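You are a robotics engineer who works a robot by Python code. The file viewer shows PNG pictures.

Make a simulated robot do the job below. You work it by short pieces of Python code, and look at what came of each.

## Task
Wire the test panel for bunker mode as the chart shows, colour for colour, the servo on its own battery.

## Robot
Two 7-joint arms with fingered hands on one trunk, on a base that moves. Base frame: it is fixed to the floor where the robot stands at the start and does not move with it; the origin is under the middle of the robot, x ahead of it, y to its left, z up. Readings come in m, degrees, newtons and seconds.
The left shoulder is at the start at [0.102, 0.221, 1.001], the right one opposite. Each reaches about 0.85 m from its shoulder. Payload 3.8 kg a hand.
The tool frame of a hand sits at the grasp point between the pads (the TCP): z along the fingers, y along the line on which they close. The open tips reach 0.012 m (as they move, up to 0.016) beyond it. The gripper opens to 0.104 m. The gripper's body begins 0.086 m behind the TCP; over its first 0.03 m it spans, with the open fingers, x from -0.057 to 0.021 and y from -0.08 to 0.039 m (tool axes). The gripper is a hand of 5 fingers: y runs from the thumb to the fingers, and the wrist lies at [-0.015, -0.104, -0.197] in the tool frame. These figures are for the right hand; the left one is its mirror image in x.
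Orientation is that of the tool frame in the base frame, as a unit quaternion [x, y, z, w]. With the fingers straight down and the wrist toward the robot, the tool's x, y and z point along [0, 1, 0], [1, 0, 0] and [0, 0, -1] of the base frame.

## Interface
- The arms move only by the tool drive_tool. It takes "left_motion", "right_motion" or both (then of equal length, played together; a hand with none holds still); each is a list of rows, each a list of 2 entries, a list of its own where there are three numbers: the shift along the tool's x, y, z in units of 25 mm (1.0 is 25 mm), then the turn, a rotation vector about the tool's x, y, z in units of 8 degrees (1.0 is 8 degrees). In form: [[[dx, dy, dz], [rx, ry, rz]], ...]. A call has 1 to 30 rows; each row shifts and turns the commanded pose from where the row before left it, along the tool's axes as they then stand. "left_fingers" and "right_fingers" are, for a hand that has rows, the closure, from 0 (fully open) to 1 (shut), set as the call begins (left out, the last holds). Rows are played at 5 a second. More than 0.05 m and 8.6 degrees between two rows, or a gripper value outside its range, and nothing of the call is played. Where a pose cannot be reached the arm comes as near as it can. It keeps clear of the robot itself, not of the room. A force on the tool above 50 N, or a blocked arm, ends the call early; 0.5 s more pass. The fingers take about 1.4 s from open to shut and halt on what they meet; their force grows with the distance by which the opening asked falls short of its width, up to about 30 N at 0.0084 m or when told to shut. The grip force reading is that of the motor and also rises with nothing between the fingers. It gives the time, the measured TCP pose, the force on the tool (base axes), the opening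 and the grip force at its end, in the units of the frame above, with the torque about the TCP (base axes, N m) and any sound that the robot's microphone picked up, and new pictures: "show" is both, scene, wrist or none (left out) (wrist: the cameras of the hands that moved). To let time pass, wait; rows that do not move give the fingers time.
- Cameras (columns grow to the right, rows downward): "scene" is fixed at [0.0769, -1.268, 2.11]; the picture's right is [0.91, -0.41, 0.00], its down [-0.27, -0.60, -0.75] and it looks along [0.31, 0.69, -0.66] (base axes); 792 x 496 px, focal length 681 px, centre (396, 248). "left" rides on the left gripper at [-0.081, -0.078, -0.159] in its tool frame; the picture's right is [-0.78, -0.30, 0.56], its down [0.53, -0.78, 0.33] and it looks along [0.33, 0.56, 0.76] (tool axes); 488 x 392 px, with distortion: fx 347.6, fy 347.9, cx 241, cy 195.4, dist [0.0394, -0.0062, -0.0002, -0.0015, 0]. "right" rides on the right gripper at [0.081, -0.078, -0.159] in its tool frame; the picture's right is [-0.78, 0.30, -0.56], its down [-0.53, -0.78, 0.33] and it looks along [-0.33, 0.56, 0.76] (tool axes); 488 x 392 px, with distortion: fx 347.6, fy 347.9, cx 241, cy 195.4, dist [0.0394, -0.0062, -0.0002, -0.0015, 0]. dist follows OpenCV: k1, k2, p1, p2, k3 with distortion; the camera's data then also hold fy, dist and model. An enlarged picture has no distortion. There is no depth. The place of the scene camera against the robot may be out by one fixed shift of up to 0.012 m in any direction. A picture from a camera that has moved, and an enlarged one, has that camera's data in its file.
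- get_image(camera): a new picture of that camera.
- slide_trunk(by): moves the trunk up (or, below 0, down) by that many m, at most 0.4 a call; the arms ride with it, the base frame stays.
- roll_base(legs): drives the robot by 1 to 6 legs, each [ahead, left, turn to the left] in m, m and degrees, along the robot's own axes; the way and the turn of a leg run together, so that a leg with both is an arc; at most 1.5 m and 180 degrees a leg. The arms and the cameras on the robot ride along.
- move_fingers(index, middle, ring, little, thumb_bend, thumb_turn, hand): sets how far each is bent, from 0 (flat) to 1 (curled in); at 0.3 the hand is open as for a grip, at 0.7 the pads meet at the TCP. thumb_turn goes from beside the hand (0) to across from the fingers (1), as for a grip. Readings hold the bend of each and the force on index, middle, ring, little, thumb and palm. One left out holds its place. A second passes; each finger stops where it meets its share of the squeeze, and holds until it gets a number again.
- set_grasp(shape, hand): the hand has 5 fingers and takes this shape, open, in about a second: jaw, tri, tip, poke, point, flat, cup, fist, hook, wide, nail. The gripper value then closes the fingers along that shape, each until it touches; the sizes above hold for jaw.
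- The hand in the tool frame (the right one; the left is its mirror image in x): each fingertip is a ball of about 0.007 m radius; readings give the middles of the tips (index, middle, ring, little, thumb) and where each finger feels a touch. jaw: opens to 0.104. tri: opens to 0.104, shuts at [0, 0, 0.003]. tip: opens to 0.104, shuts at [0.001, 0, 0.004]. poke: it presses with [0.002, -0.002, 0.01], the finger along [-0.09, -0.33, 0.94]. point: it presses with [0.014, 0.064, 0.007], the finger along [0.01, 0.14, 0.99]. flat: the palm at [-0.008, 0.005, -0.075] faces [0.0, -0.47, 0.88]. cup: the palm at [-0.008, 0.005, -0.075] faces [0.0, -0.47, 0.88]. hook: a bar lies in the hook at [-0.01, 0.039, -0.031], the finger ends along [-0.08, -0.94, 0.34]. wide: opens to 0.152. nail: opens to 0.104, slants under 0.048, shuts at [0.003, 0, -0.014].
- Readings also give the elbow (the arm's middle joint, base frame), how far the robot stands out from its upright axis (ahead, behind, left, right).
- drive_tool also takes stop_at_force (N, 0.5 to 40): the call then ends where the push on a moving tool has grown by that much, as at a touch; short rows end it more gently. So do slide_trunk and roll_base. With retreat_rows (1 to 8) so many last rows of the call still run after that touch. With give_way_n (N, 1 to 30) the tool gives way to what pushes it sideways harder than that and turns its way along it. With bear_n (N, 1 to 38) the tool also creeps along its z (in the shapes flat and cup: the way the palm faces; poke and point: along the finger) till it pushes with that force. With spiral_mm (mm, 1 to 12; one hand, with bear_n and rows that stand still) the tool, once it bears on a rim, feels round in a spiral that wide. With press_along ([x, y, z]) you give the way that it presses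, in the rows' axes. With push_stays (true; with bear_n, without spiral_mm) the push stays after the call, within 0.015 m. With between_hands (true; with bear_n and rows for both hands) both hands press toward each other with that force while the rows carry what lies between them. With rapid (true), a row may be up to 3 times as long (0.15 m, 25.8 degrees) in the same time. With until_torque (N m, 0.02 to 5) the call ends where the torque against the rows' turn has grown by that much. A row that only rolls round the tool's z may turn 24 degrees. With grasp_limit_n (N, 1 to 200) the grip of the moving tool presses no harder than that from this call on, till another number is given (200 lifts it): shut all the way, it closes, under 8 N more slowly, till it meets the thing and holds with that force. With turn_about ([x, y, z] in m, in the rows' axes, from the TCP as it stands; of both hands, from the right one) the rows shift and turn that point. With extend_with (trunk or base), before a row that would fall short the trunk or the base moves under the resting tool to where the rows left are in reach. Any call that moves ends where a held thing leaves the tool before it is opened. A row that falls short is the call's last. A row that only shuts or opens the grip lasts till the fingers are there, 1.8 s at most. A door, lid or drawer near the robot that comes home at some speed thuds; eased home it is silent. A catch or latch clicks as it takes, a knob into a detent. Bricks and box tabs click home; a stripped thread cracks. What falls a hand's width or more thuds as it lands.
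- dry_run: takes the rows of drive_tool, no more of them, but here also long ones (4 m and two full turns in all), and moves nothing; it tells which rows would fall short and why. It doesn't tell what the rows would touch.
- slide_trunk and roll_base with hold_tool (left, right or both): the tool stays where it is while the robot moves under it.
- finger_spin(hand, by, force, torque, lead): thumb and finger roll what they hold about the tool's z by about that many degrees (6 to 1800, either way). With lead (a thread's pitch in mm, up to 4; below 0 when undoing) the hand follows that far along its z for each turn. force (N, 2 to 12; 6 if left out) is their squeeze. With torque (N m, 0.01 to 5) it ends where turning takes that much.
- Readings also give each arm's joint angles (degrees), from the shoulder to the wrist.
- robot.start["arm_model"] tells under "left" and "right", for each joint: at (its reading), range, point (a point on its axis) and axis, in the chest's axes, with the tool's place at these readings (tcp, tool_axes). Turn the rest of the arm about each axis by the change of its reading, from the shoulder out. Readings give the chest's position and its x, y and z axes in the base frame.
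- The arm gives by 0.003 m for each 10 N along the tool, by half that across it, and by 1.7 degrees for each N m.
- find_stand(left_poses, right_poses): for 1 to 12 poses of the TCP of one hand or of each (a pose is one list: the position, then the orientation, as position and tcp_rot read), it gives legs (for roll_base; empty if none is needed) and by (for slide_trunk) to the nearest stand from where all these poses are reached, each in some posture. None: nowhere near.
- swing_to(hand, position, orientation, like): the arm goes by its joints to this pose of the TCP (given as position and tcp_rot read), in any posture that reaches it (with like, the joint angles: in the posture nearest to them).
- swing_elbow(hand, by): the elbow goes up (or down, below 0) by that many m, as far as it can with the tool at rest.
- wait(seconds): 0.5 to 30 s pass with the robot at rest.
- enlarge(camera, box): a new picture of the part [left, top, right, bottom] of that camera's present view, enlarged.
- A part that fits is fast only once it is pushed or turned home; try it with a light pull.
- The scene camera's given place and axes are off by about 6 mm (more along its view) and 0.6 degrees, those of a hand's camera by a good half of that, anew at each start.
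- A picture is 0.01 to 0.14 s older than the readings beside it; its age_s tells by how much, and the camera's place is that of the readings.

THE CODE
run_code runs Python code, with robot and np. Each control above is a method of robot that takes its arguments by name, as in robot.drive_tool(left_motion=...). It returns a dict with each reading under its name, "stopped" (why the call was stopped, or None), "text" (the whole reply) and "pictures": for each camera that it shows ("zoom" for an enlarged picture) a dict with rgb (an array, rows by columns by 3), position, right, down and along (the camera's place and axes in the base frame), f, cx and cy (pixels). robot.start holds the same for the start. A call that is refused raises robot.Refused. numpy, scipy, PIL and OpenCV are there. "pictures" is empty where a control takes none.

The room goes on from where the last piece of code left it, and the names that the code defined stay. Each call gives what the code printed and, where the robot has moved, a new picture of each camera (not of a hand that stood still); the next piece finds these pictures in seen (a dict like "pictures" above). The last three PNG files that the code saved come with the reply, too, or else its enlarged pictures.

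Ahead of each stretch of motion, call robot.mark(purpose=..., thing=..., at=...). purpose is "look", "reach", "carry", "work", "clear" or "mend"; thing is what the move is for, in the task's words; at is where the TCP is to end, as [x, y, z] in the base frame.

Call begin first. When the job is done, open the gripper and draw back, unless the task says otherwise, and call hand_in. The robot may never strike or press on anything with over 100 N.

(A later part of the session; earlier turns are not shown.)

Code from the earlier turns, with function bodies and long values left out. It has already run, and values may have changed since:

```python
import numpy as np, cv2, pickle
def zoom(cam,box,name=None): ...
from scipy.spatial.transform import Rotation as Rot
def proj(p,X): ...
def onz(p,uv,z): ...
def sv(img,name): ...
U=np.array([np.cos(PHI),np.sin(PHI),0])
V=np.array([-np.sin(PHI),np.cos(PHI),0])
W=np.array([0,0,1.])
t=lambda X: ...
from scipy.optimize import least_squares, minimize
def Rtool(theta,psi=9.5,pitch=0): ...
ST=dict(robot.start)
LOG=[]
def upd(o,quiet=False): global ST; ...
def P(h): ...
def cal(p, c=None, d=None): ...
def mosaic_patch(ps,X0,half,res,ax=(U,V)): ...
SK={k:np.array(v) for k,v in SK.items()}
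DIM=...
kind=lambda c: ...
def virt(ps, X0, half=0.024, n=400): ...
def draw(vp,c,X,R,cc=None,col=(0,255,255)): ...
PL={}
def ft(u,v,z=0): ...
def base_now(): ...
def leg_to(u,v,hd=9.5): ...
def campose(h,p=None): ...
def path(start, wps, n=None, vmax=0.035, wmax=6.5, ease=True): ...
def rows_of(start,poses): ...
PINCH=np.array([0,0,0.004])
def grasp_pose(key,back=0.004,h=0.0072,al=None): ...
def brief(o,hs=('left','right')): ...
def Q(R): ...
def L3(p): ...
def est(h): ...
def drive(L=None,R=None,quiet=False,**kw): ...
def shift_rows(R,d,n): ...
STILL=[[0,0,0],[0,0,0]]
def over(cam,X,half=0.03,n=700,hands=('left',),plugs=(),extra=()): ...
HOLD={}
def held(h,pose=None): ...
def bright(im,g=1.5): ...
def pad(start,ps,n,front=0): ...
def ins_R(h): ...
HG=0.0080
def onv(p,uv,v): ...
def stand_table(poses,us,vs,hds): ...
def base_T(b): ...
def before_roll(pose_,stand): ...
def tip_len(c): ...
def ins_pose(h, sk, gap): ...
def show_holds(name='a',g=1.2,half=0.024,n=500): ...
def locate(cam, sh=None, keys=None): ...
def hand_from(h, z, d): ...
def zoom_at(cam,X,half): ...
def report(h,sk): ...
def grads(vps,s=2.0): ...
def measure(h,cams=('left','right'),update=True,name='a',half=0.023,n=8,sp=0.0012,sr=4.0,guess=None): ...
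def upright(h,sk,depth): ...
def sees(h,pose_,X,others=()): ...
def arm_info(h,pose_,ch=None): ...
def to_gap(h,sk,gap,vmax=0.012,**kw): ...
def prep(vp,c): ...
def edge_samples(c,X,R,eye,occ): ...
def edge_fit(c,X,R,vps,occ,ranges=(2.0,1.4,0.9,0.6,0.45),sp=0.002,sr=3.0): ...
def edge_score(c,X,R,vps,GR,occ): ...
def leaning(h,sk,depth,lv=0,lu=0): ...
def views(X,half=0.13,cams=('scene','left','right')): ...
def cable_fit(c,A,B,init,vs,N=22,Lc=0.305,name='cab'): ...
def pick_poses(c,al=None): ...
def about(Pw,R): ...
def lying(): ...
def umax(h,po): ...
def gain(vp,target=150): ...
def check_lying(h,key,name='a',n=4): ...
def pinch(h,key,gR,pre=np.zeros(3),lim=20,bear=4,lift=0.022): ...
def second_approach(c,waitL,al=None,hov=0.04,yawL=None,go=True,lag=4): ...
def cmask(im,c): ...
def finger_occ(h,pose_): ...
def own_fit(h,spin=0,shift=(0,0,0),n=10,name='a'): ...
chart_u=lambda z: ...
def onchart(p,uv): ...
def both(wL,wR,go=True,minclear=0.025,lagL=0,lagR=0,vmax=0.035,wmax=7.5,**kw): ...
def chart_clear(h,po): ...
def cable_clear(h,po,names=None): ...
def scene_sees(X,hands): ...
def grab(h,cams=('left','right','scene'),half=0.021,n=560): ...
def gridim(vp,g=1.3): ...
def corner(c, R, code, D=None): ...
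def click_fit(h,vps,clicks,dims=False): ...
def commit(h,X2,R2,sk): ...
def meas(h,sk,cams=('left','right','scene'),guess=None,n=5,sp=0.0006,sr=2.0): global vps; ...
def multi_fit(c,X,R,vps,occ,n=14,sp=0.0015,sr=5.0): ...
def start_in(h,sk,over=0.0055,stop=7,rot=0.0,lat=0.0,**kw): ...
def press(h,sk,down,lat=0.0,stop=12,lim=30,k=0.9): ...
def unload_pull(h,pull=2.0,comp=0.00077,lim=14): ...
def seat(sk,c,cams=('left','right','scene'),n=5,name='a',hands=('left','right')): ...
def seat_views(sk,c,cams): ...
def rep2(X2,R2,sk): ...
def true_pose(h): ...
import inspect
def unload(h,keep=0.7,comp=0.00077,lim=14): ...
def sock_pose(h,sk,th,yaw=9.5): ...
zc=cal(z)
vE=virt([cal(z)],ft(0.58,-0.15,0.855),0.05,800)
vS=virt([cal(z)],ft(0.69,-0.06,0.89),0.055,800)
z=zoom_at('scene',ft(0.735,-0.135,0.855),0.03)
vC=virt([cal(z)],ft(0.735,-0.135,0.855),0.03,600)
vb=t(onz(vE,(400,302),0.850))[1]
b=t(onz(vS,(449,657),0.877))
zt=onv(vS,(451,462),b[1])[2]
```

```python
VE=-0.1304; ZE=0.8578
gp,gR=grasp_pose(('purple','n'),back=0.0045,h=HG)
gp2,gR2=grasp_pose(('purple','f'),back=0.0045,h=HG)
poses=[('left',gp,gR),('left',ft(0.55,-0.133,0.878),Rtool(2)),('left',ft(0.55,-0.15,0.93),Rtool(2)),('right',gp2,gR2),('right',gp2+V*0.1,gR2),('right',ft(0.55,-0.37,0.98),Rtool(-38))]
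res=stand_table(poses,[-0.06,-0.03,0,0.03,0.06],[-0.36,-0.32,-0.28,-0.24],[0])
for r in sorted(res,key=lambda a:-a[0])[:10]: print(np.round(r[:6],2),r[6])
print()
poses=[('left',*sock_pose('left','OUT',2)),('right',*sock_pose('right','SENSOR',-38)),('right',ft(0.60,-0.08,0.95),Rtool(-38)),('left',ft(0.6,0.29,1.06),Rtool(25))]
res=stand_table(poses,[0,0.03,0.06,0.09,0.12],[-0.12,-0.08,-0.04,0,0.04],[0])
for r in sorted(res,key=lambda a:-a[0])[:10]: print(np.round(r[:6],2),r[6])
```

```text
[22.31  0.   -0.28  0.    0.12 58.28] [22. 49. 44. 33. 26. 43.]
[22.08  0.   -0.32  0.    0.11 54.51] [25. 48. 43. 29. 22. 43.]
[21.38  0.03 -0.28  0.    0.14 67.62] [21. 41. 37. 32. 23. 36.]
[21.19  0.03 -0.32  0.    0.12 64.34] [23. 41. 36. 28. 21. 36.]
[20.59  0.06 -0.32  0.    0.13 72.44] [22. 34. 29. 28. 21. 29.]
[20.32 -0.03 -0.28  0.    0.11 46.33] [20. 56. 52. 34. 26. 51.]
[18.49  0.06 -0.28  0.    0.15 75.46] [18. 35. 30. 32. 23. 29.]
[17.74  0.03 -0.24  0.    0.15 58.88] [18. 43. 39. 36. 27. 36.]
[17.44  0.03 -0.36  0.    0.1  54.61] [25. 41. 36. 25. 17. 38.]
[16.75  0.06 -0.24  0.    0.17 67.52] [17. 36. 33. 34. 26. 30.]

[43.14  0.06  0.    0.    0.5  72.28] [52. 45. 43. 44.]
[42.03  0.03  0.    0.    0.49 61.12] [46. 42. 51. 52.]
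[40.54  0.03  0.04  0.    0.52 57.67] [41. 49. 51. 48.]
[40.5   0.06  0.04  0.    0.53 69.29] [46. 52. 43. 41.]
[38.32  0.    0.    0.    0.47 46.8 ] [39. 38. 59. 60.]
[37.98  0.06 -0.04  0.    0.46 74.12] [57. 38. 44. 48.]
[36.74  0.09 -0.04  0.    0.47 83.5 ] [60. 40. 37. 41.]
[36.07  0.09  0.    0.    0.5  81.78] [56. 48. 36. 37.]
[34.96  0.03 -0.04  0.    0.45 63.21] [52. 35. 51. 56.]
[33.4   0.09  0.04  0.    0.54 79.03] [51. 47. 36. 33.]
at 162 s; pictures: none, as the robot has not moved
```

```python
stand=(0.02,-0.30,0)
sL=est('left'); sR=est('right')
tL=before_roll((ft(0.55,-0.10,1.075),Rtool(-10)),stand); tR=before_roll((ft(0.56,-0.49,1.04),Rtool(12)),stand)
wL=[(sL[0]+W*0.075+V*0.0,Rtool(30)),(ft(0.605,0.26,1.078),Rtool(18)),tL]
wR=[(sR[0]-sR[1][:,2]*0.06,sR[1]),(ft(0.60,-0.02,1.0),Rtool(-25)),tR]
for h,s,w in (('left',sL,wL),('right',sR,wR)):
    print(h,[round(cable_clear(h,p),3) for p in path(s,w)])
print(t(tL[0]),t(tR[0]))
both(wL,wR,go=False)
```

```text
left [np.float64(0.094), np.float64(0.09), np.float64(0.088), np.float64(0.085), np.float64(0.07), np.float64(0.061), np.float64(0.05), np.float64(0.044), np.float64(0.046), np.float64(0.053), np.float64(0.061), np.float64(0.063)]
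right [np.float64(0.006), np.float64(0.008), np.float64(0.022), np.float64(0.045), np.float64(0.074), np.float64(0.103), np.float64(0.132), np.float64(0.162), np.float64(0.193), np.float64(0.224), np.float64(0.255), np.float64(0.285), np.float64(0.304), np.float64(0.313), np.float64(0.32), np.float64(0.324), np.float64(0.326)]
[0.6176 0.1531 1.075 ] [ 0.6255 -0.2369  1.04  ]
17 rows; hands clear 0.117; apart 0.192..0.392; chart 0.073 0.125; every row is in reach
NOT MOVED
at 162 s; pictures: scene
```

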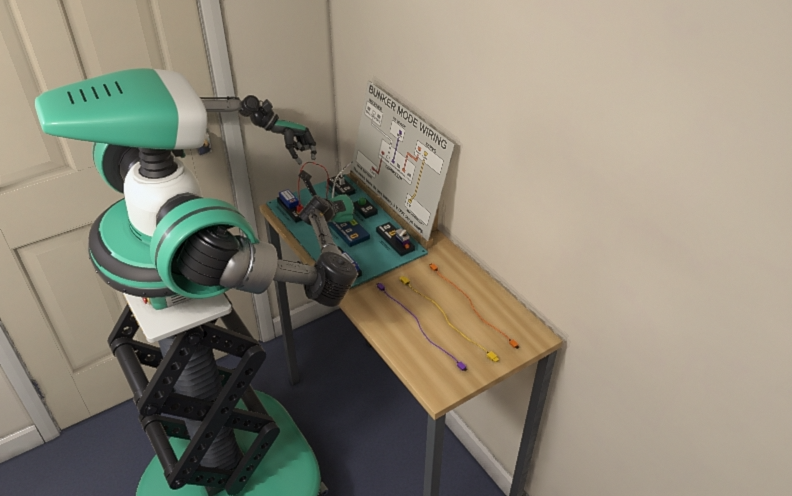

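```python
robot.mark(purpose='clear',thing='white lead',at=L3(tR[0]))
o=both(wL,wR)
if o and not o['stopped'] and abs(o['right_ft_force'][2])<1.5:
    robot.mark(purpose='reach',thing='purple lead, near plug',at=L3(gp))
    o=upd(robot.roll_base(legs=[leg_to(stand[0],stand[1],9.5+stand[2])]),True); brief(o); print(t(base_now()*[1,1,0]),base_now())
```

```text
17 rows; hands clear 0.117; apart 0.192..0.392; chart 0.073 0.125; every row is in reach
t 165.6 stopped None
  left p [0.5841, 0.253, 1.0729] F [-0.7, -0.3, 0.3] T [0.01, -0.02, 0.02] w 0.0262 gf 0.1 ff [0.0, 0.0, 0.1, 0.1, 0.0, 0.0]
     q [75.0, 49.7, -66.0, 109.1, 47.2, -88.1, 49.1] elbow(t) [0.32 0.38 1.2 ] tips [0.0003, 0.0223, 0.0046] [0.0007, -0.022, 0.0027]
  right p [0.6551, -0.1329, 1.0383] F [-0.7, -0.7, 0.2] T [-0.02, -0.01, -0.01] w 0.0291 gf 0.0 ff [0.1, 0.1, 0.0, 0.0, 0.0, 0.0]
     q [89.1, 50.4, -88.5, 107.1, 50.2, -78.4, 56.9] elbow(t) [ 0.32 -0.47  1.24] tips [-0.0005, 0.0222, 0.0043] [-0.0001, -0.0225, 0.0026]
  extra {"left joints allow a turn about the tool's z of": [150.0, -150.0], "right joints allow a turn about the tool's z of": [140.0, -150.0]}
t 168.3 stopped None
  left p [0.5635, -0.0084, 1.0741] F [-0.3, -0.1, 0.1] T [0.04, 0.05, 0.0] w 0.0262 gf 0.0 ff [0.1, 0.1, 0.0, 0.1, 0.0, 0.0]
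     q [75.0, 49.7, -66.0, 109.1, 47.3, -88.0, 49.1] elbow(t) [0.25 0.13 1.2 ] tips [0.0003, 0.0223, 0.0046] [0.0007, -0.022, 0.0027]
  right p [0.6329, -0.3941, 1.0367] F [0.6, 0.2, 0.1] T [0.02, -0.01, -0.01] w 0.0291 gf 0.1 ff [0.0, 0.0, 0.0, 0.1, 0.1, 0.0]
     q [89.1, 50.4, -88.5, 107.0, 50.2, -78.4, 56.9] elbow(t) [ 0.25 -0.73  1.24] tips [-0.0005, 0.0222, 0.0043] [-0.0001, -0.0225, 0.0026]
[ 0.0167 -0.2967  0.    ] [ 0.0654 -0.2899  9.1   ]
at 168 s; pictures: scene, right, left
```

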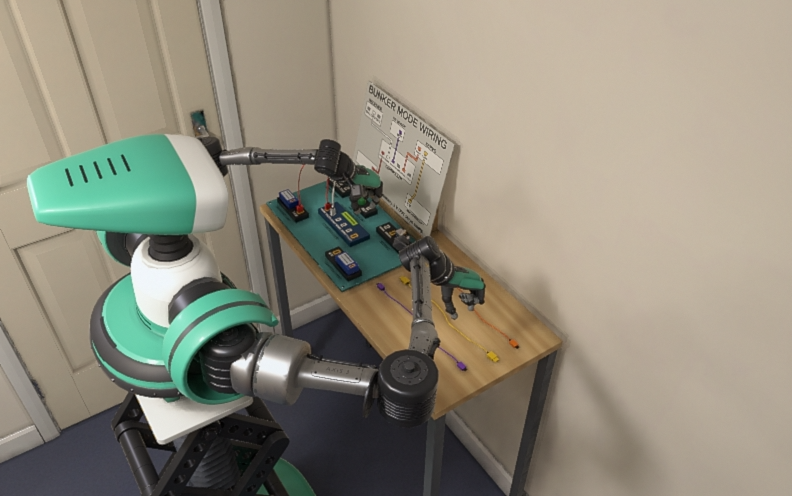

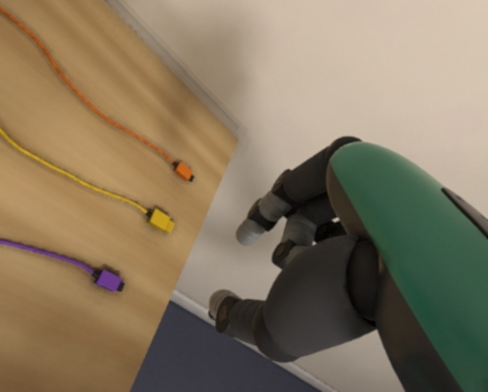

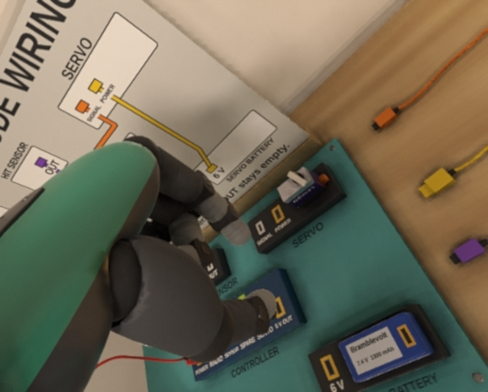

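```python
key=('purple','n'); gp,gR=grasp_pose(key,back=0.0045,h=HG)
o=both([(gp+W*0.04,gR)],None)
dX,po=check_lying('left',key)
```

```text
9 rows; hands clear 0.062; apart 0.343..0.390; chart 0.193 0.240; every row is in reach
t 170.7 stopped None
  left p [0.5723, -0.0846, 0.9005] F [-0.3, 0.9, 0.4] T [0.01, -0.02, 0.02] w 0.0262 gf 0.2 ff [0.0, 0.0, 0.0, 0.0, 0.0, 0.0]
     q [69.1, 11.2, -95.6, 75.3, 16.2, -104.5, 52.4] elbow(t) [ 0.31 -0.05  1.13] tips [0.0003, 0.0223, 0.0046] [0.0007, -0.022, 0.0027]
  extra {"left joints allow a turn about the tool's z of": [110.0, -50.0]}
scores [176, 175, 165, 161]
('purple', 'n') seen minus model (u,v,z) mm [-0.  -0.2 -0.6] turn [-0.8 -0.1 -0.7]
at 171 s; pictures: scene, left, a.png
```

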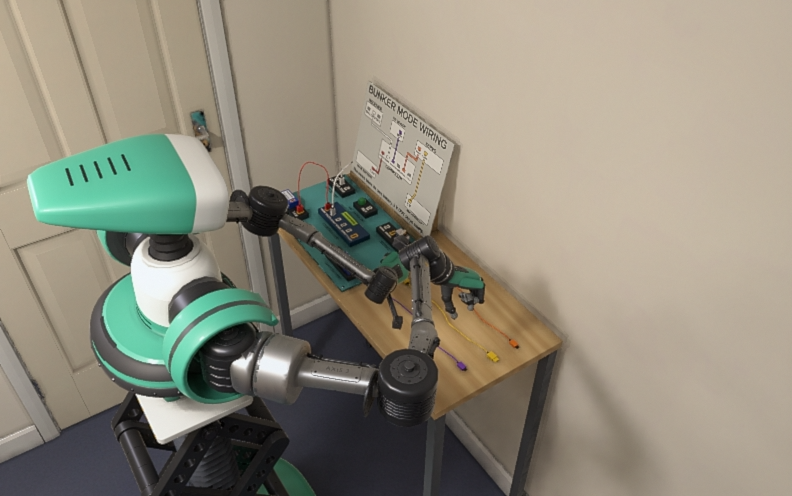

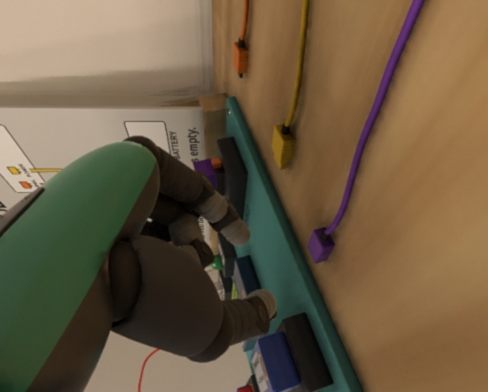

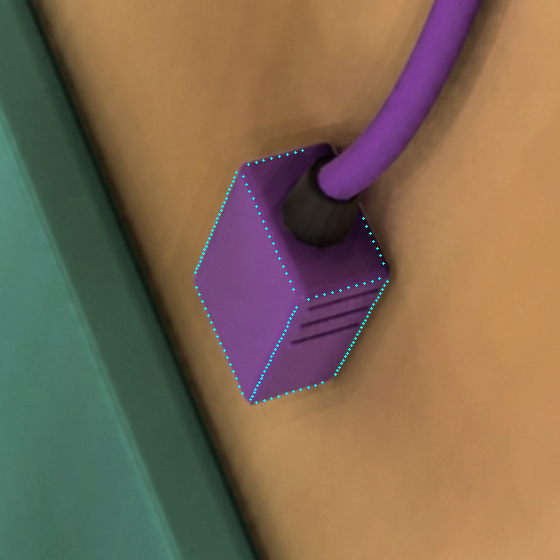

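```python
s=est('left'); g=(gp+W*0.0008+gR[:,1]*0.001,gR)
o=drive(L=rows_of(s,path(s,[g],vmax=0.014)))
dX,po=check_lying('left',key)
print('hand (cam) - goal',(t(po[0]-g[0])*1e3).round(1),'est - goal',(t(est('left')[0]-g[0])*1e3).round(1), 'plug in tool',po[1].T@(PL[key][0]+dX-po[0]))
```

```text
t 172.2 stopped None
  left p [0.572, -0.0891, 0.8614] F [0.9, 0.6, -0.6] T [0.05, 0.0, 0.02] w 0.0262 gf 0.0 ff [0.1, 0.0, 0.0, 0.0, 0.1, 0.0]
     q [66.0, 7.7, -98.1, 67.8, 15.3, -100.1, 54.9] elbow(t) [ 0.31 -0.06  1.12] tips [0.0003, 0.0223, 0.0046] [0.0007, -0.022, 0.0027]
  extra {"left joints allow a turn about the tool's z of": [100.0, -40.0]}
scores [139, 137, 81, 38]
('purple', 'n') seen minus model (u,v,z) mm [-0.3 -0.1 -1. ] turn [-0.7  1.3 -2.2]
hand (cam) - goal [-0.5 -0.6 -1.5] est - goal [-0.9 -1.2 -1. ] plug in tool [-0.0003 -0.0008  0.0106]
at 172 s; pictures: scene, left, a.png
```

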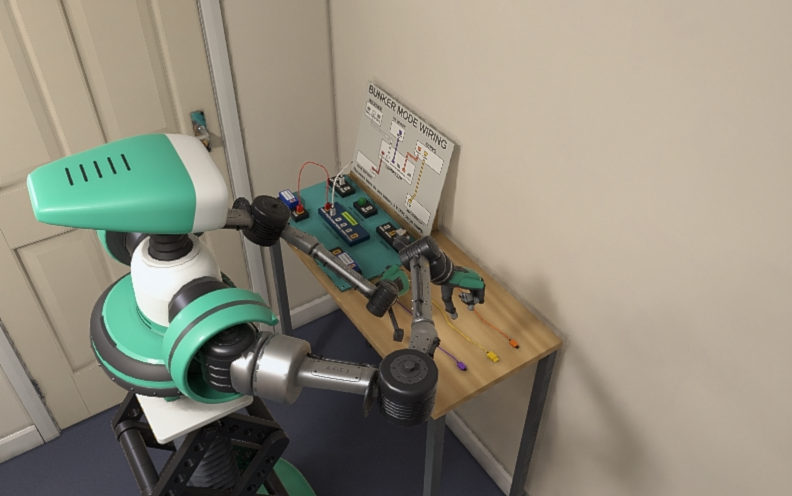

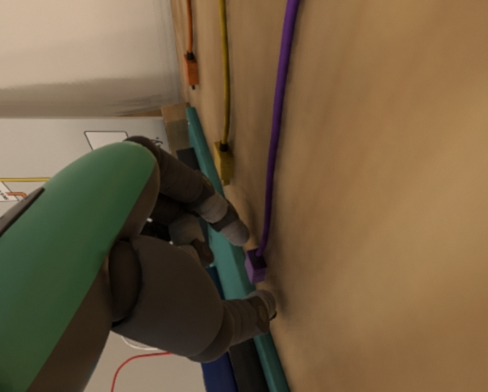

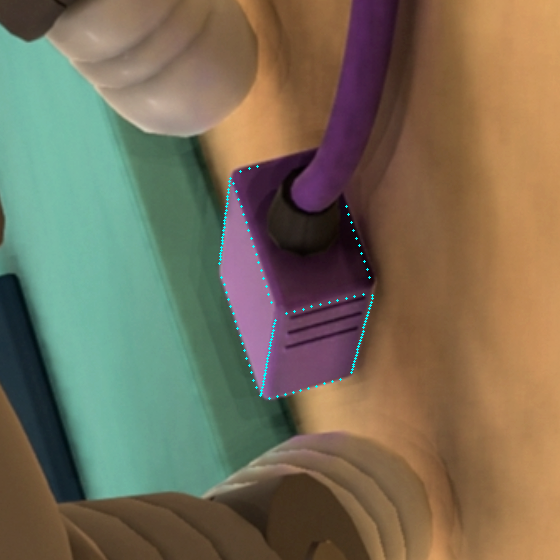

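```python
o=pinch('left',key,gR,pre=V*0.0006+U*0.0003,lim=14,bear=2.5)
HOLD['left']['p'][1]=-0.001
hd=own_fit('left'); print(hd['p'],HOLD['left']['p'])
```

```text
t 172.8 stopped None
  left p [0.5739, -0.0872, 0.8597] F [0.2, 0.2, -0.3] T [0.02, -0.02, -0.02] w 0.0262 gf 0.1 ff [0.0, 0.1, 0.0, 0.0, 0.1, 0.0]
     q [65.9, 7.6, -98.1, 67.5, 15.2, -99.8, 54.9] elbow(t) [ 0.3  -0.07  1.11] tips [0.0003, 0.0223, 0.0046] [0.0007, -0.022, 0.0027]
  extra {"left joints allow a turn about the tool's z of": [100.0, -40.0]}
t 174.8 stopped None
  left p [0.5749, -0.0865, 0.8645] F [0.1, 2.0, 4.4] T [0.08, 0.0, 0.07] w 0.0054 gf 14.2 ff [17.8, 0.0, 0.0, 0.1, 13.2, 0.0]
     q [66.2, 7.8, -98.0, 68.0, 15.0, -100.3, 54.8] elbow(t) [ 0.3  -0.06  1.12] tips [-0.0035, 0.0102, 0.0052] [0.0009, -0.0119, 0.0022]
  extra {'left_mean force': [0.27, 2.52, 6.62], 'left_touch': [[-0.004, 0.007, 0.0066], None, None, None, [0.0, -0.0067, 0.0032]], 'right_mean force': [-0.08, 0.15, 0.14], "left joints allow a turn about the tool's z of": [100.0, -40.0]}
hold [-0.0023 -0.001   0.0124]
scores [60, 57, 54, 48, 37, 36, 36, 35, -53, -67]
left p [-0.0006 -0.0019  0.012 ] turn in tool axes [ 7.6 -4.6 13.9]
[-0.0006 -0.0019  0.012 ] [-0.0023 -0.001   0.0124]
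at 175 s; pictures: scene, left, a.png
```

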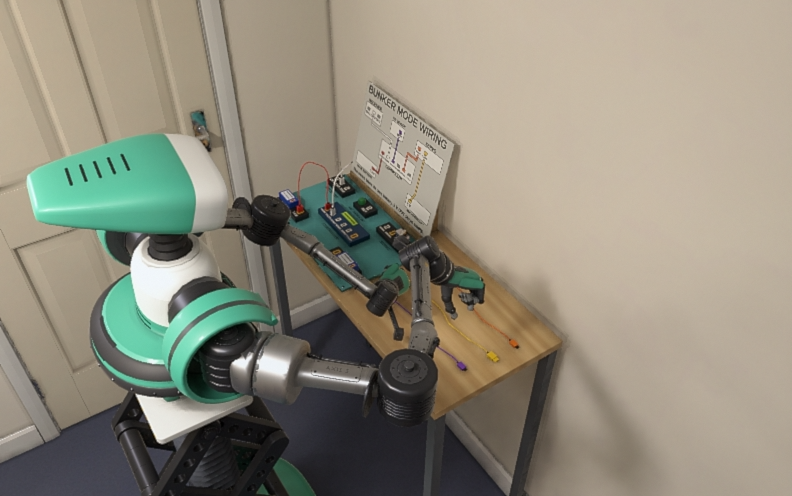

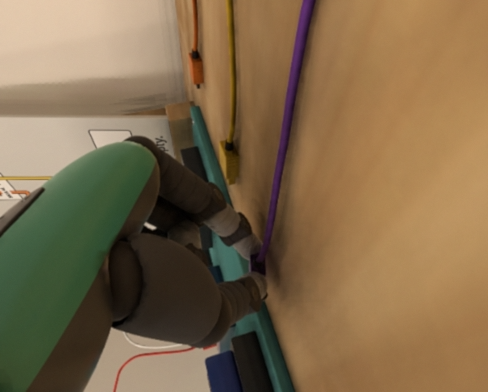

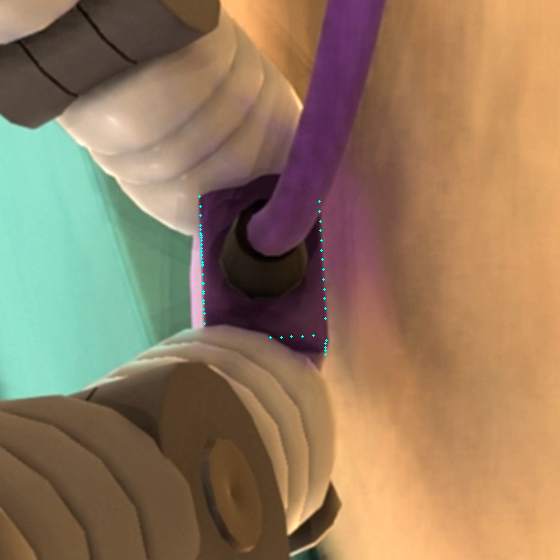

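```python
prev={'left':0.03,'right':0.03}
for i,o in enumerate(LOG):
    for h in ('left','right'):
        if h+'_gripper_width' not in o: continue
        w=o[h+'_gripper_width']
        if w<0.018 and prev[h]>=0.02 and o[h+'_position'][2]<0.87:
            print('---',h)
            for q in LOG[i-2:i+4]:
                R_=Rot.from_quat(q[h+'_tcp_rot']).as_matrix(); ft_=np.array(q[h+'_fingertips']); p_=np.array(q[h+'_position'])
                print(q['clock'],'z %.4f'%p_[2],'F',t(np.array(q[h+'_ft_force'])).round(1),'w',q[h+'_gripper_width'],'gf',q[h+'_finger_force'],ft_[0],ft_[4],'tip heights',((p_+ft_[[0,4]]@R_.T)[:,2]-0.85).round(4),'y.z %.1f'%np.degrees(R_[2,1]))
        prev[h]=w
```

```text
--- left
17.2 z 0.8619 F [-0.2  0.8 -0.9] w 0.032 gf 0.0 [0.0002 0.0236 0.0035] [-0.0002 -0.0253  0.003 ] tip heights [0.0098 0.01  ] y.z -0.3
18.9 z 0.8600 F [-0.1 -0.2  0.9] w 0.0321 gf 0.1 [0.0002 0.0236 0.0035] [-0.0002 -0.0253  0.003 ] tip heights [0.008 0.008] y.z -0.1
21.7 z 0.8601 F [0.1 0.1 2.2] w 0.0091 gf 20.4 [-0.0011  0.0111  0.0044] [ 0.     -0.0136  0.0024] tip heights [0.0065 0.0086] y.z -0.1
22.9 z 0.8833 F [-0.4  0.1  0. ] w 0.0116 gf 8.5 [-0.0011  0.0111  0.0044] [-0.0004 -0.0143  0.002 ] tip heights [0.0297 0.0318] y.z -0.1
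27.7 z 0.9337 F [ 0.2 -0.7 -0.3] w 0.0096 gf 9.0 [-0.0011  0.0111  0.0044] [-0.0006 -0.0149  0.0031] tip heights [0.081  0.0816] y.z 0.3
29.1 z 0.9337 F [ 0.  -0.4 -0.7] w 0.0096 gf 9.5 [-0.0011  0.0111  0.0044] [-0.0006 -0.0149  0.0031] tip heights [0.081  0.0816] y.z 0.3
--- right
27.7 z 0.9039 F [-0.5  0.6  0.2] w 0.0312 gf 0.0 [0.     0.0225 0.0042] [ 0.     -0.0236  0.0031] tip heights [0.0513 0.052 ] y.z 0.1
29.1 z 0.8587 F [ 0.2 -1.3  1. ] w 0.0312 gf 0.1 [0.     0.0225 0.0042] [ 0.     -0.0236  0.0031] tip heights [0.0061 0.0068] y.z 0.0
31.0 z 0.8591 F [0.9 1.  3.4] w 0.0087 gf 14.2 [0.0013 0.0123 0.0052] [ 0.0005 -0.0122  0.0023] tip heights [0.0049 0.0072] y.z 0.3
32.1 z 0.8831 F [-0.5  0.6 -0.6] w 0.0073 gf 5.6 [0.0013 0.0123 0.0052] [-0.0003 -0.0142  0.0035] tip heights [0.0288 0.0312] y.z -0.2
35.9 z 0.9648 F [-0.3 -0.4  0.8] w 0.0073 gf 6.3 [0.0013 0.0123 0.0052] [ 0.0014 -0.0139  0.0035] tip heights [0.1115 0.1129] y.z 0.0
38.5 z 0.9645 F [0.5 0.  0.7] w 0.0073 gf 6.7 [0.0013 0.0123 0.0052] [ 0.0014 -0.0139  0.0035] tip heights [0.1112 0.1126] y.z 0.1
--- left
89.0 z 0.8624 F [ 0.2 -0.  -0.3] w 0.0283 gf 0.0 [0.     0.0206 0.0038] [-0.0003 -0.0219  0.0025] tip heights [0.01   0.0107] y.z -0.3
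89.7 z 0.8601 F [-0.4 -0.4  1.7] w 0.0283 gf 0.0 [0.     0.0206 0.0038] [-0.0003 -0.0219  0.0025] tip heights [0.0077 0.0084] y.z -0.2
91.4 z 0.8613 F [ 1.9 -0.3  4.7] w 0.0068 gf 20.4 [-0.0014  0.0121  0.0051] [ 0.0007 -0.0099  0.0017] tip heights [0.0071 0.0108] y.z 0.1
92.5 z 0.8795 F [-0.2 -0.4  0.2] w 0.0064 gf 8.9 [-0.001   0.0097  0.0043] [-0.0007 -0.0109  0.0032] tip heights [0.0261 0.027 ] y.z 0.1
97.2 z 0.9365 F [-0.1 -0.3 -0.4] w 0.0061 gf 8.8 [-0.0006  0.0108  0.0048] [-0.0012 -0.012   0.0026] tip heights [0.0831 0.0852] y.z -0.0
98.5 z 0.9363 F [-0.6  0.1  0. ] w 0.0061 gf 9.5 [-0.0006  0.0108  0.0048] [-0.0012 -0.012   0.0026] tip heights [0.0829 0.085 ] y.z -0.0
--- right
98.5 z 0.8617 F [ 0.   0.8 -0.1] w 0.0268 gf 0.0 [-0.0001  0.0218  0.0049] [-0.0003 -0.0219  0.0033] tip heights [0.0087 0.0099] y.z -0.0
99.4 z 0.8604 F [ 0.3 -1.   1.8] w 0.029 gf 0.1 [0.0002 0.021  0.0038] [-0.0011 -0.0204  0.0032] tip heights [0.0079 0.0093] y.z 0.1
101.2 z 0.8621 F [-0.1  2.6  5.5] w 0.0058 gf 20.5 [0.0022 0.0118 0.0035] [-0.0058 -0.0094  0.0024] tip heights [0.0083 0.0151] y.z 0.5
102.4 z 0.8807 F [-0.8 -0.3  0.9] w 0.0065 gf 8.5 [0.0012 0.0107 0.0043] [-0.0042 -0.011   0.0018] tip heights [0.0272 0.0328] y.z 0.3
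106.6 z 0.9759 F [-0.1 -0.2 -0.3] w 0.0061 gf 8.8 [0.0024 0.0095 0.0035] [-0.0079 -0.0113  0.0025] tip heights [0.1231 0.121 ] y.z -8.9
108.6 z 0.9756 F [-0.3  0.2  0.7] w 0.0061 gf 8.7 [0.0024 0.0095 0.0035] [-0.0079 -0.0113  0.0025] tip heights [0.1228 0.1207] y.z -9.0
--- left
172.2 z 0.8614 F [ 1.   0.4 -0.6] w 0.0262 gf 0.0 [0.0003 0.0223 0.0046] [ 0.0007 -0.022   0.0027] tip heights [0.0087 0.0104] y.z -0.3
172.8 z 0.8597 F [ 0.2  0.2 -0.3] w 0.0262 gf 0.1 [0.0003 0.0223 0.0046] [ 0.0007 -0.022   0.0027] tip heights [0.007  0.0087] y.z -0.3
174.8 z 0.8645 F [0.4 2.  4.4] w 0.0054 gf 14.2 [-0.0035  0.0102  0.0052] [ 0.0009 -0.0119  0.0022] tip heights [0.0086 0.0138] y.z 0.2
at 175 s; pictures: none, as the robot has not moved
```

```python
robot.mark(purpose='carry',thing='purple lead, near plug',at=L3(ft(0.55,-0.13,0.88)))
s=est('left')
o=drive(L=shift_rows(s[1],W*0.010,4)+[STILL],grasp_limit_n=6)
hd=own_fit('left'); print(hd)
```

```text
t 176.2 stopped None
  left p [0.5726, -0.0876, 0.8733] F [0.5, -0.3, -0.7] T [-0.01, 0.0, 0.0] w 0.0078 gf 3.6 ff [3.9, 0.0, 0.0, 0.1, 4.0, 0.0]
     q [66.8, 8.5, -97.5, 69.6, 15.2, -101.3, 54.4] elbow(t) [ 0.31 -0.06  1.12] tips [-0.0018, 0.0113, 0.0043] [-0.0008, -0.0127, 0.0025]
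  extra {'left_touch': [[-0.0017, 0.0057, 0.0036], None, None, None, [-0.0006, -0.0069, 0.0031]], "left joints allow a turn about the tool's z of": [100.0, -50.0]}
scores [28, 22, 20, 13, 10, 9, 6, -22, -23, -55]
left p [-0.0016 -0.0021  0.0126] turn in tool axes [ -5.2 -12.7  -1.5]
{'c': 'purple', 'p': array([-0.0016, -0.0021,  0.0126]), 'R': array([[ 0.4288, -0.0358,  0.9027],
       [ 0.0628, -0.9956, -0.0694],
       [ 0.9012,  0.0865, -0.4246]])}
at 176 s; pictures: scene, left, a.png
```

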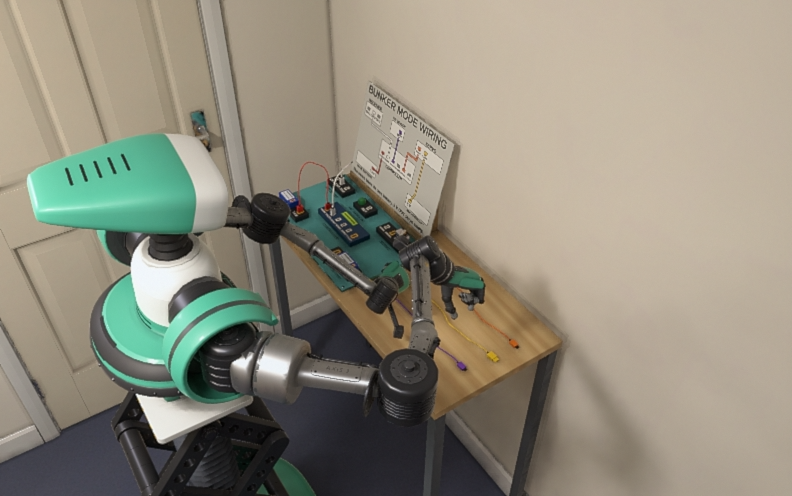

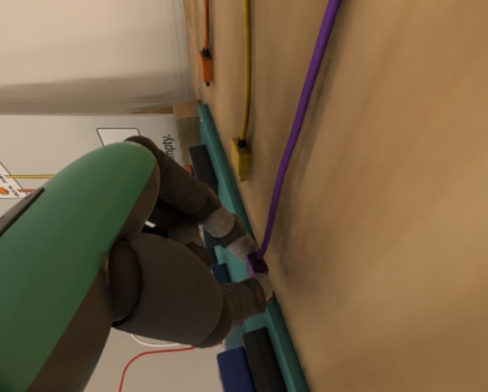

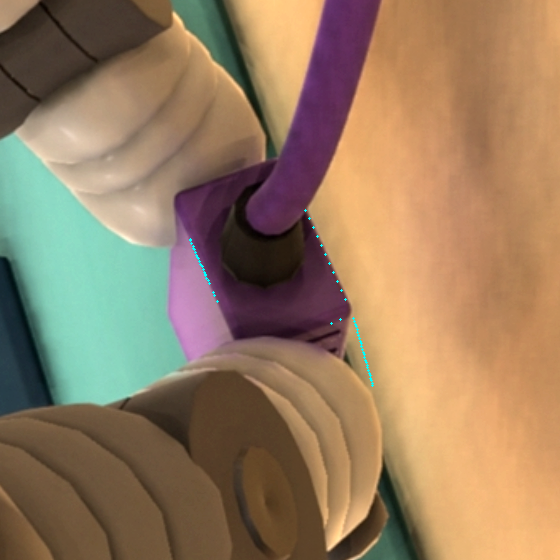

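```python
def corner_fit(c,X,R,vps,clicks,sp=2.0,sr=15):
    D=DIM[kind(c)]
    def pt(code):
        if code[0]=='N': return np.array([D['L']/2+D['tl'],code[1]*D['tw']/2,code[2]*D['tt']/2])
        return np.array(code)*(np.array([D['L'],D['w'],D['t']])/2-0.00015)
    def un(x): return X+x[:3]*1e-3,Rot.from_rotvec(np.radians(x[3:6])).as_matrix()@R
    def f(x):
        X2,R2=un(x); r=[(proj(vp,X2+R2@pt(code))[0]-uv)*vp['mm']/0.25 for vp,cl in zip(vps,clicks) for code,uv in cl.items()]
        return np.r_[np.concatenate(r),x[:3]/sp,x[3:6]/sr]
    r=least_squares(f,np.zeros(6),loss='soft_l1'); print('click rms mm %.2f'%(np.sqrt(np.mean(r.fun[:-6]**2))*0.25)); return un(r.x)
def own_view(h,half=0.02,n=560):
    z=zoom_at(h,held(h)[1],half); po=campose(h,z); c,X,R=held(h,po); return virt([cal(z)],X,half,n),po
def hold_info(h):
    H=HOLD[h]; a=H['R'][:,0]; w=H['R'][:,1]*np.sign(H['R'][1,1]); pin=H['R'].T@(np.array([0,-0.001,0.0036])-H['p'])
    print(h,'axis from tool z %.1f deg, toward y %.1f; width skew x %.1f z %.1f; pinch in plug (mm)'%(np.degrees(np.arctan2(a[0],a[2])),np.degrees(a[1]),np.degrees(w[0]),np.degrees(w[2])),(pin*1e3).round(1))
vp,po=own_view('left'); c,X,R=held('left',po)
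X2,R2=corner_fit(c,X,R,[vp],[{(-1,-1,1):(176,197),(-1,1,1):(233,338),(-1,1,-1):(352,312),(1,-1,1):(168,312)}],sp=1.0)
HOLD['left'].update(p=po[1].T@(X2-po[0]),R=po[1].T@R2); hold_info('left'); print(HOLD['left'])
sv(np.hstack([gridim(vp),bright(draw(vp,c,X2,R2),1.3)]),'a')
```

```text
click rms mm 0.32
left axis from tool z 37.5 deg, toward y -2.4; width skew x 2.4 z 1.1; pinch in plug (mm) [-6.4 -1.4  4.8]
{'c': 'purple', 'p': array([ 0.    , -0.0025,  0.0115]), 'R': array([[ 0.6081, -0.0421,  0.7928],
       [-0.0413, -0.9989, -0.0213],
       [ 0.7928, -0.0198, -0.6091]])}
at 176 s; pictures: a.png
```

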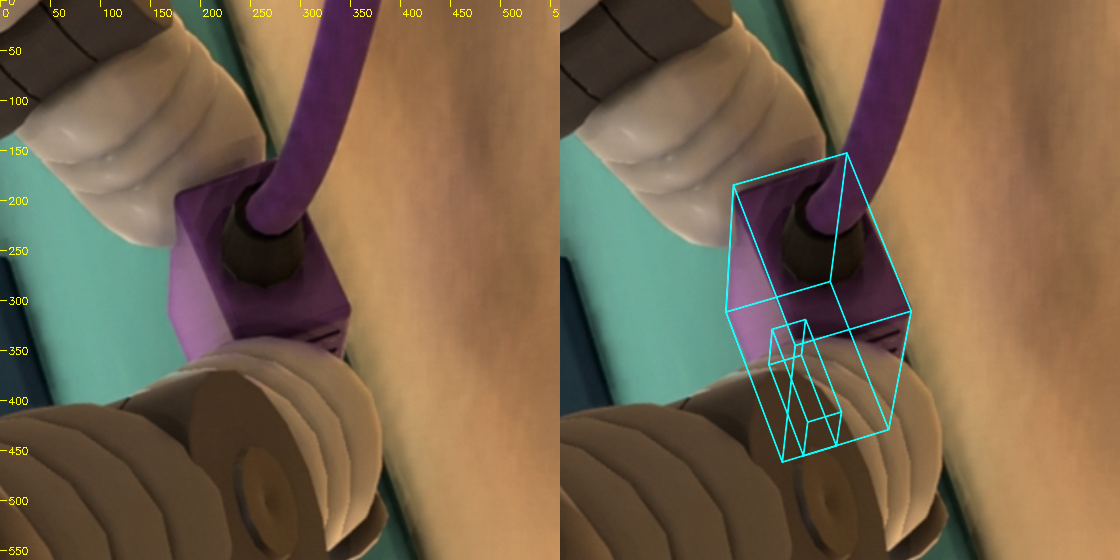

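```python
HOLD['left']['p']=np.array([-0.0006,-0.0018,0.0105])
def tip_of(h,po):
    c,X,R=held(h,po); return X+R[:,0]*tip_len(c)
def at_tip(h,T,R): return T-R@(HOLD[h]['p']+HOLD[h]['R'][:,0]*tip_len(HOLD[h]['c'])),R
s=est('left'); A=at_tip('left',ft(0.56,VE-0.005,0.8545),Rtool(0,9.5))
mid=at_tip('left',ft(0.555,-0.147,0.863),Rtool(-26,10.7))
ps=path(s,[mid,A],wmax=7); print([t(tip_of('left',p)).round(3).tolist() for p in ps])
o=both([mid,A],None,wmax=7)
vp,po=own_view('left',0.03); c,X,R=held('left',po)
im=draw(vp,c,X,R)
for zz in (0.85,ZE):
    a,b=proj(vp,[ft(0.53,VE,zz),ft(0.59,VE,zz)]); cv2.line(im,tuple(int(x) for x in a),tuple(int(x) for x in b),(255,255,0),1)
sv(np.hstack([gridim(vp),bright(im,1.3)]),'a'); print(t(tip_of('left',po)))
```

```text
[[0.547, -0.157, 0.865], [0.548, -0.155, 0.864], [0.55, -0.152, 0.864], [0.552, -0.15, 0.863], [0.554, -0.148, 0.863], [0.556, -0.146, 0.862], [0.557, -0.143, 0.86], [0.558, -0.14, 0.858], [0.559, -0.138, 0.856], [0.56, -0.136, 0.855], [0.56, -0.135, 0.855]]
11 rows; hands clear 0.105; apart 0.353..0.382; chart 0.153 0.240; every row is in reach
t 178.6 stopped None
  left p [0.5797, -0.0503, 0.8787] F [-0.1, 0.6, 0.2] T [0.03, 0.02, -0.02] w 0.0062 gf 2.9 ff [3.8, 0.1, 0.1, 0.0, 3.8, 0.0]
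     q [59.0, 44.1, -76.4, 97.2, 32.5, -62.0, 62.3] elbow(t) [0.24 0.1  1.13] tips [-0.0018, 0.0113, 0.0043] [-0.0003, -0.0124, 0.0037]
  extra {'left_touch': [[-0.0013, 0.0059, 0.0054], None, None, None, [0.0004, -0.0071, 0.0034]], "left joints allow a turn about the tool's z of": [120.0, -120.0]}
[ 0.5609 -0.1357  0.8544]
at 179 s; pictures: scene, left, a.png
```

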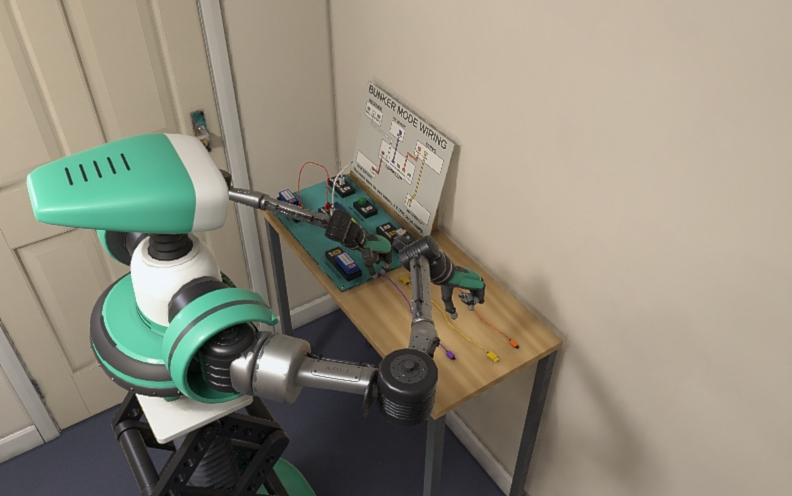

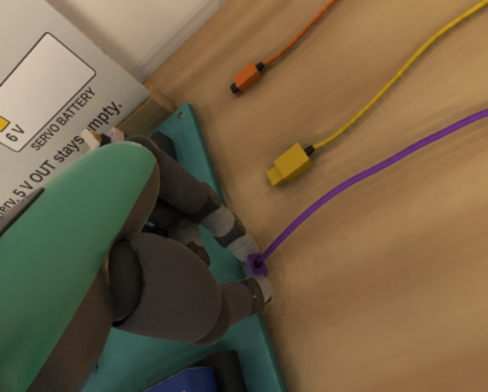

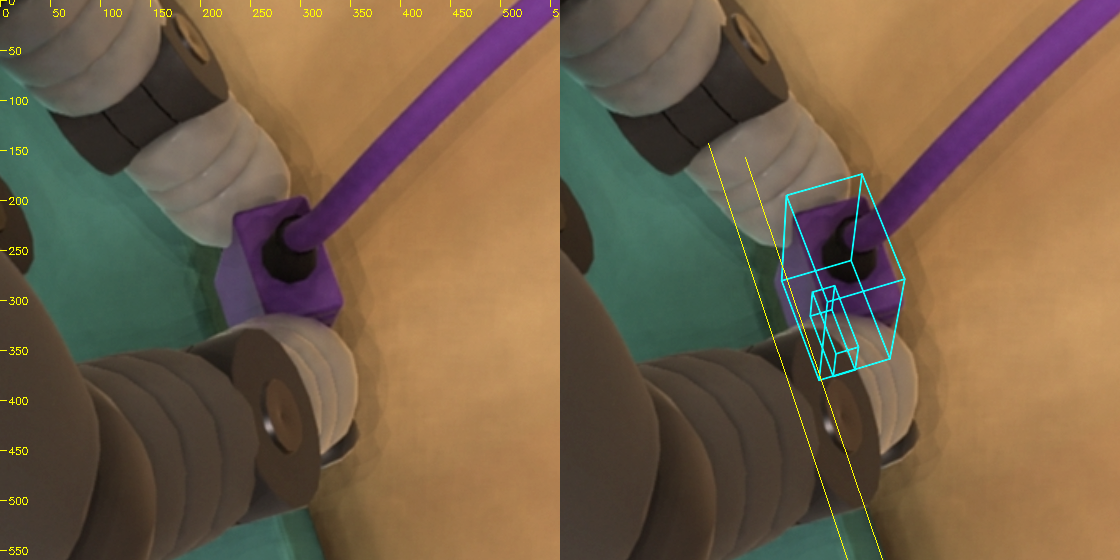

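```python
c,X,R=held('left',po)
z=zoom_at('scene',X,0.025); vs_=virt([cal(z)],X,0.025,560)
sv(np.hstack([gridim(vs_),bright(draw(vs_,c,X,R),1.3)]),'a')
```

```text
at 179 s; pictures: a.png
```

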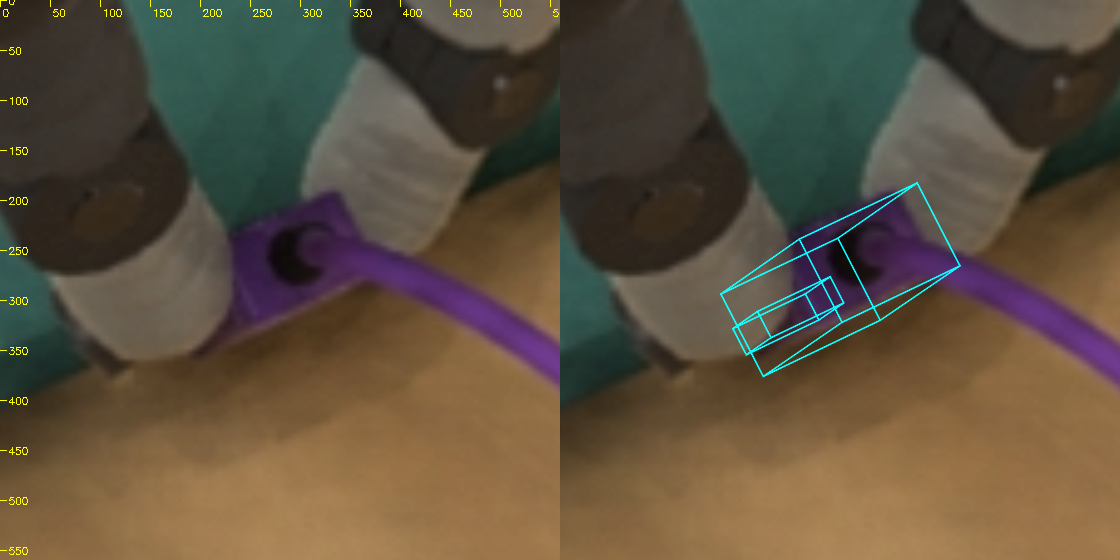

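```python
X2,R2=corner_fit(c,X,R,[vp,vs_],[{(-1,-1,1):(234,212),(-1,-1,-1):(305,196),(-1,1,1):(270,320),(-1,1,-1):(343,302),(1,-1,1):(214,278)},{(-1,-1,1):(336,190),(-1,-1,-1):(375,270),(-1,1,-1):(255,317),(1,1,-1):(192,357)}],sp=2.0)
HOLD['left'].update(p=po[1].T@(X2-po[0]),R=po[1].T@R2); hold_info('left'); print(HOLD['left']['p'],t(tip_of('left',po)))
sv(np.hstack([bright(draw(vp,c,X2,R2),1.3),bright(draw(vs_,c,X2,R2),1.3)]),'a')
print(t(po[0]),t(P('left')))
```

```text
click rms mm 0.22
left axis from tool z 40.3 deg, toward y 3.9; width skew x -2.9 z -2.7; pinch in plug (mm) [-4.  -2.4  3.9]
[-0.0002 -0.0031  0.0093] [ 0.5613 -0.1347  0.8561]
[ 0.5634 -0.145   0.8777] [ 0.5634 -0.1453  0.8787]
at 179 s; pictures: a.png
```

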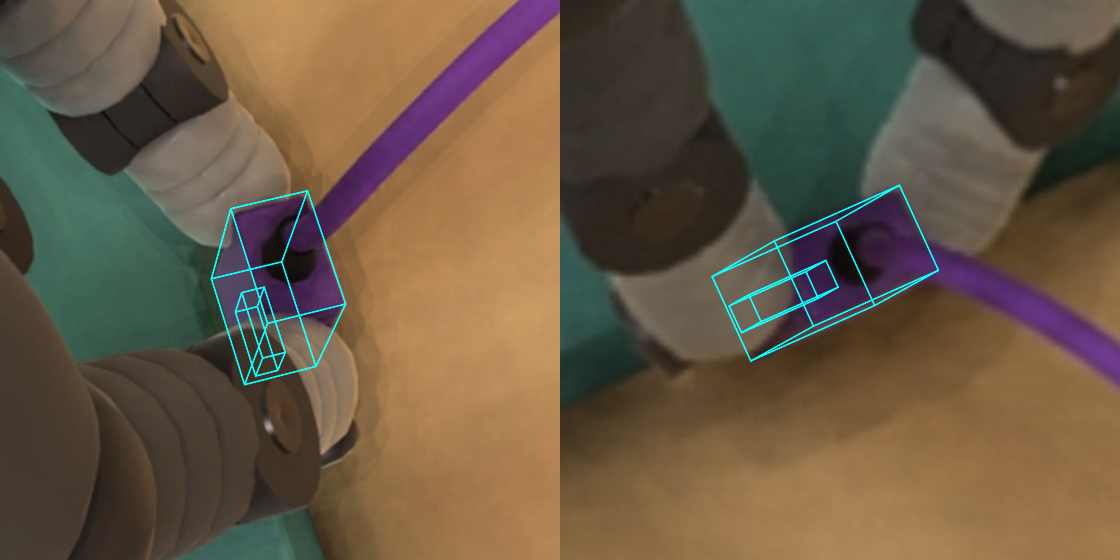

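```python
def tip_up(h,po,phi0,phi1,C,arm=(0.0207,0.002),n=8,sg=1):
    # hand keeps its attitude; the pinch swings about the tongue's corner C. sg=+1: nose points to +v
    R=po[1]; off=R@np.array([0,0,0.0036])+R[:,0]*np.mean([ST[h+'_fingertips'][0][0],ST[h+'_fingertips'][4][0]]); out=[]
    for ph in np.radians(np.linspace(phi0,phi1,n+1)):
        a=sg*V*np.sin(ph)-W*np.cos(ph); top=sg*V*np.cos(ph)+W*np.sin(ph); q=C-a*arm[0]+top*arm[1]-off
        q=q+U*((po[0]-q)@U); out.append((q,R))
    return out
s=est('left'); ps=tip_up('left',s,40,-2,ft(0.56,VE+0.0005,0.8540))
print(t(s[0]),[t(p[0]).round(4).tolist() for p in ps])
ps=path(s,[ps[0]],n=2,ease=False)+ps[1:]
robot.mark(purpose='work',thing='purple lead, near plug (tip it upright in the pinch)',at=L3(ps[-1][0]))
o=drive(L=rows_of(s,ps)+[STILL],stop_at_force=5)
vp,po=own_view('left',0.025); c,X,R=held('left',po); z=zoom_at('scene',X,0.025); vs_=virt([cal(z)],X,0.025,560)
sv(np.hstack([gridim(vp),gridim(vs_)]),'a')
```

```text
[ 0.5634 -0.1451  0.878 ] [[0.5634, -0.1406, 0.8747], [0.5634, -0.139, 0.8758], [0.5634, -0.1373, 0.8766], [0.5634, -0.1355, 0.8773], [0.5634, -0.1337, 0.8778], [0.5634, -0.1318, 0.8782], [0.5634, -0.1299, 0.8784], [0.5634, -0.128, 0.8784], [0.5634, -0.1261, 0.8782]]
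t 181.0 stopped stopped in row 10 (left hand): the held thing left the tool; the commanded pose is now the measured one
  left p [0.5772, -0.0336, 0.8785] F [-0.1, -0.1, 1.0] T [-0.01, -0.02, 0.0] w 0.0 gf 3.5 ff [0.0, 0.0, 0.0, 0.0, 0.0, 0.1]
     q [58.5, 46.5, -75.8, 97.9, 33.3, -60.8, 61.1] elbow(t) [0.23 0.12 1.13] tips [-0.0006, 0.0047, 0.004] [-0.0006, -0.0074, 0.0033]
  extra {"left joints allow a turn about the tool's z of": [130.0, -130.0], 'stopped in row 10 (left hand)': 'the held thing left the tool; the commanded pose is now the measured one'}
at 182 s; pictures: scene, left, a.png
```

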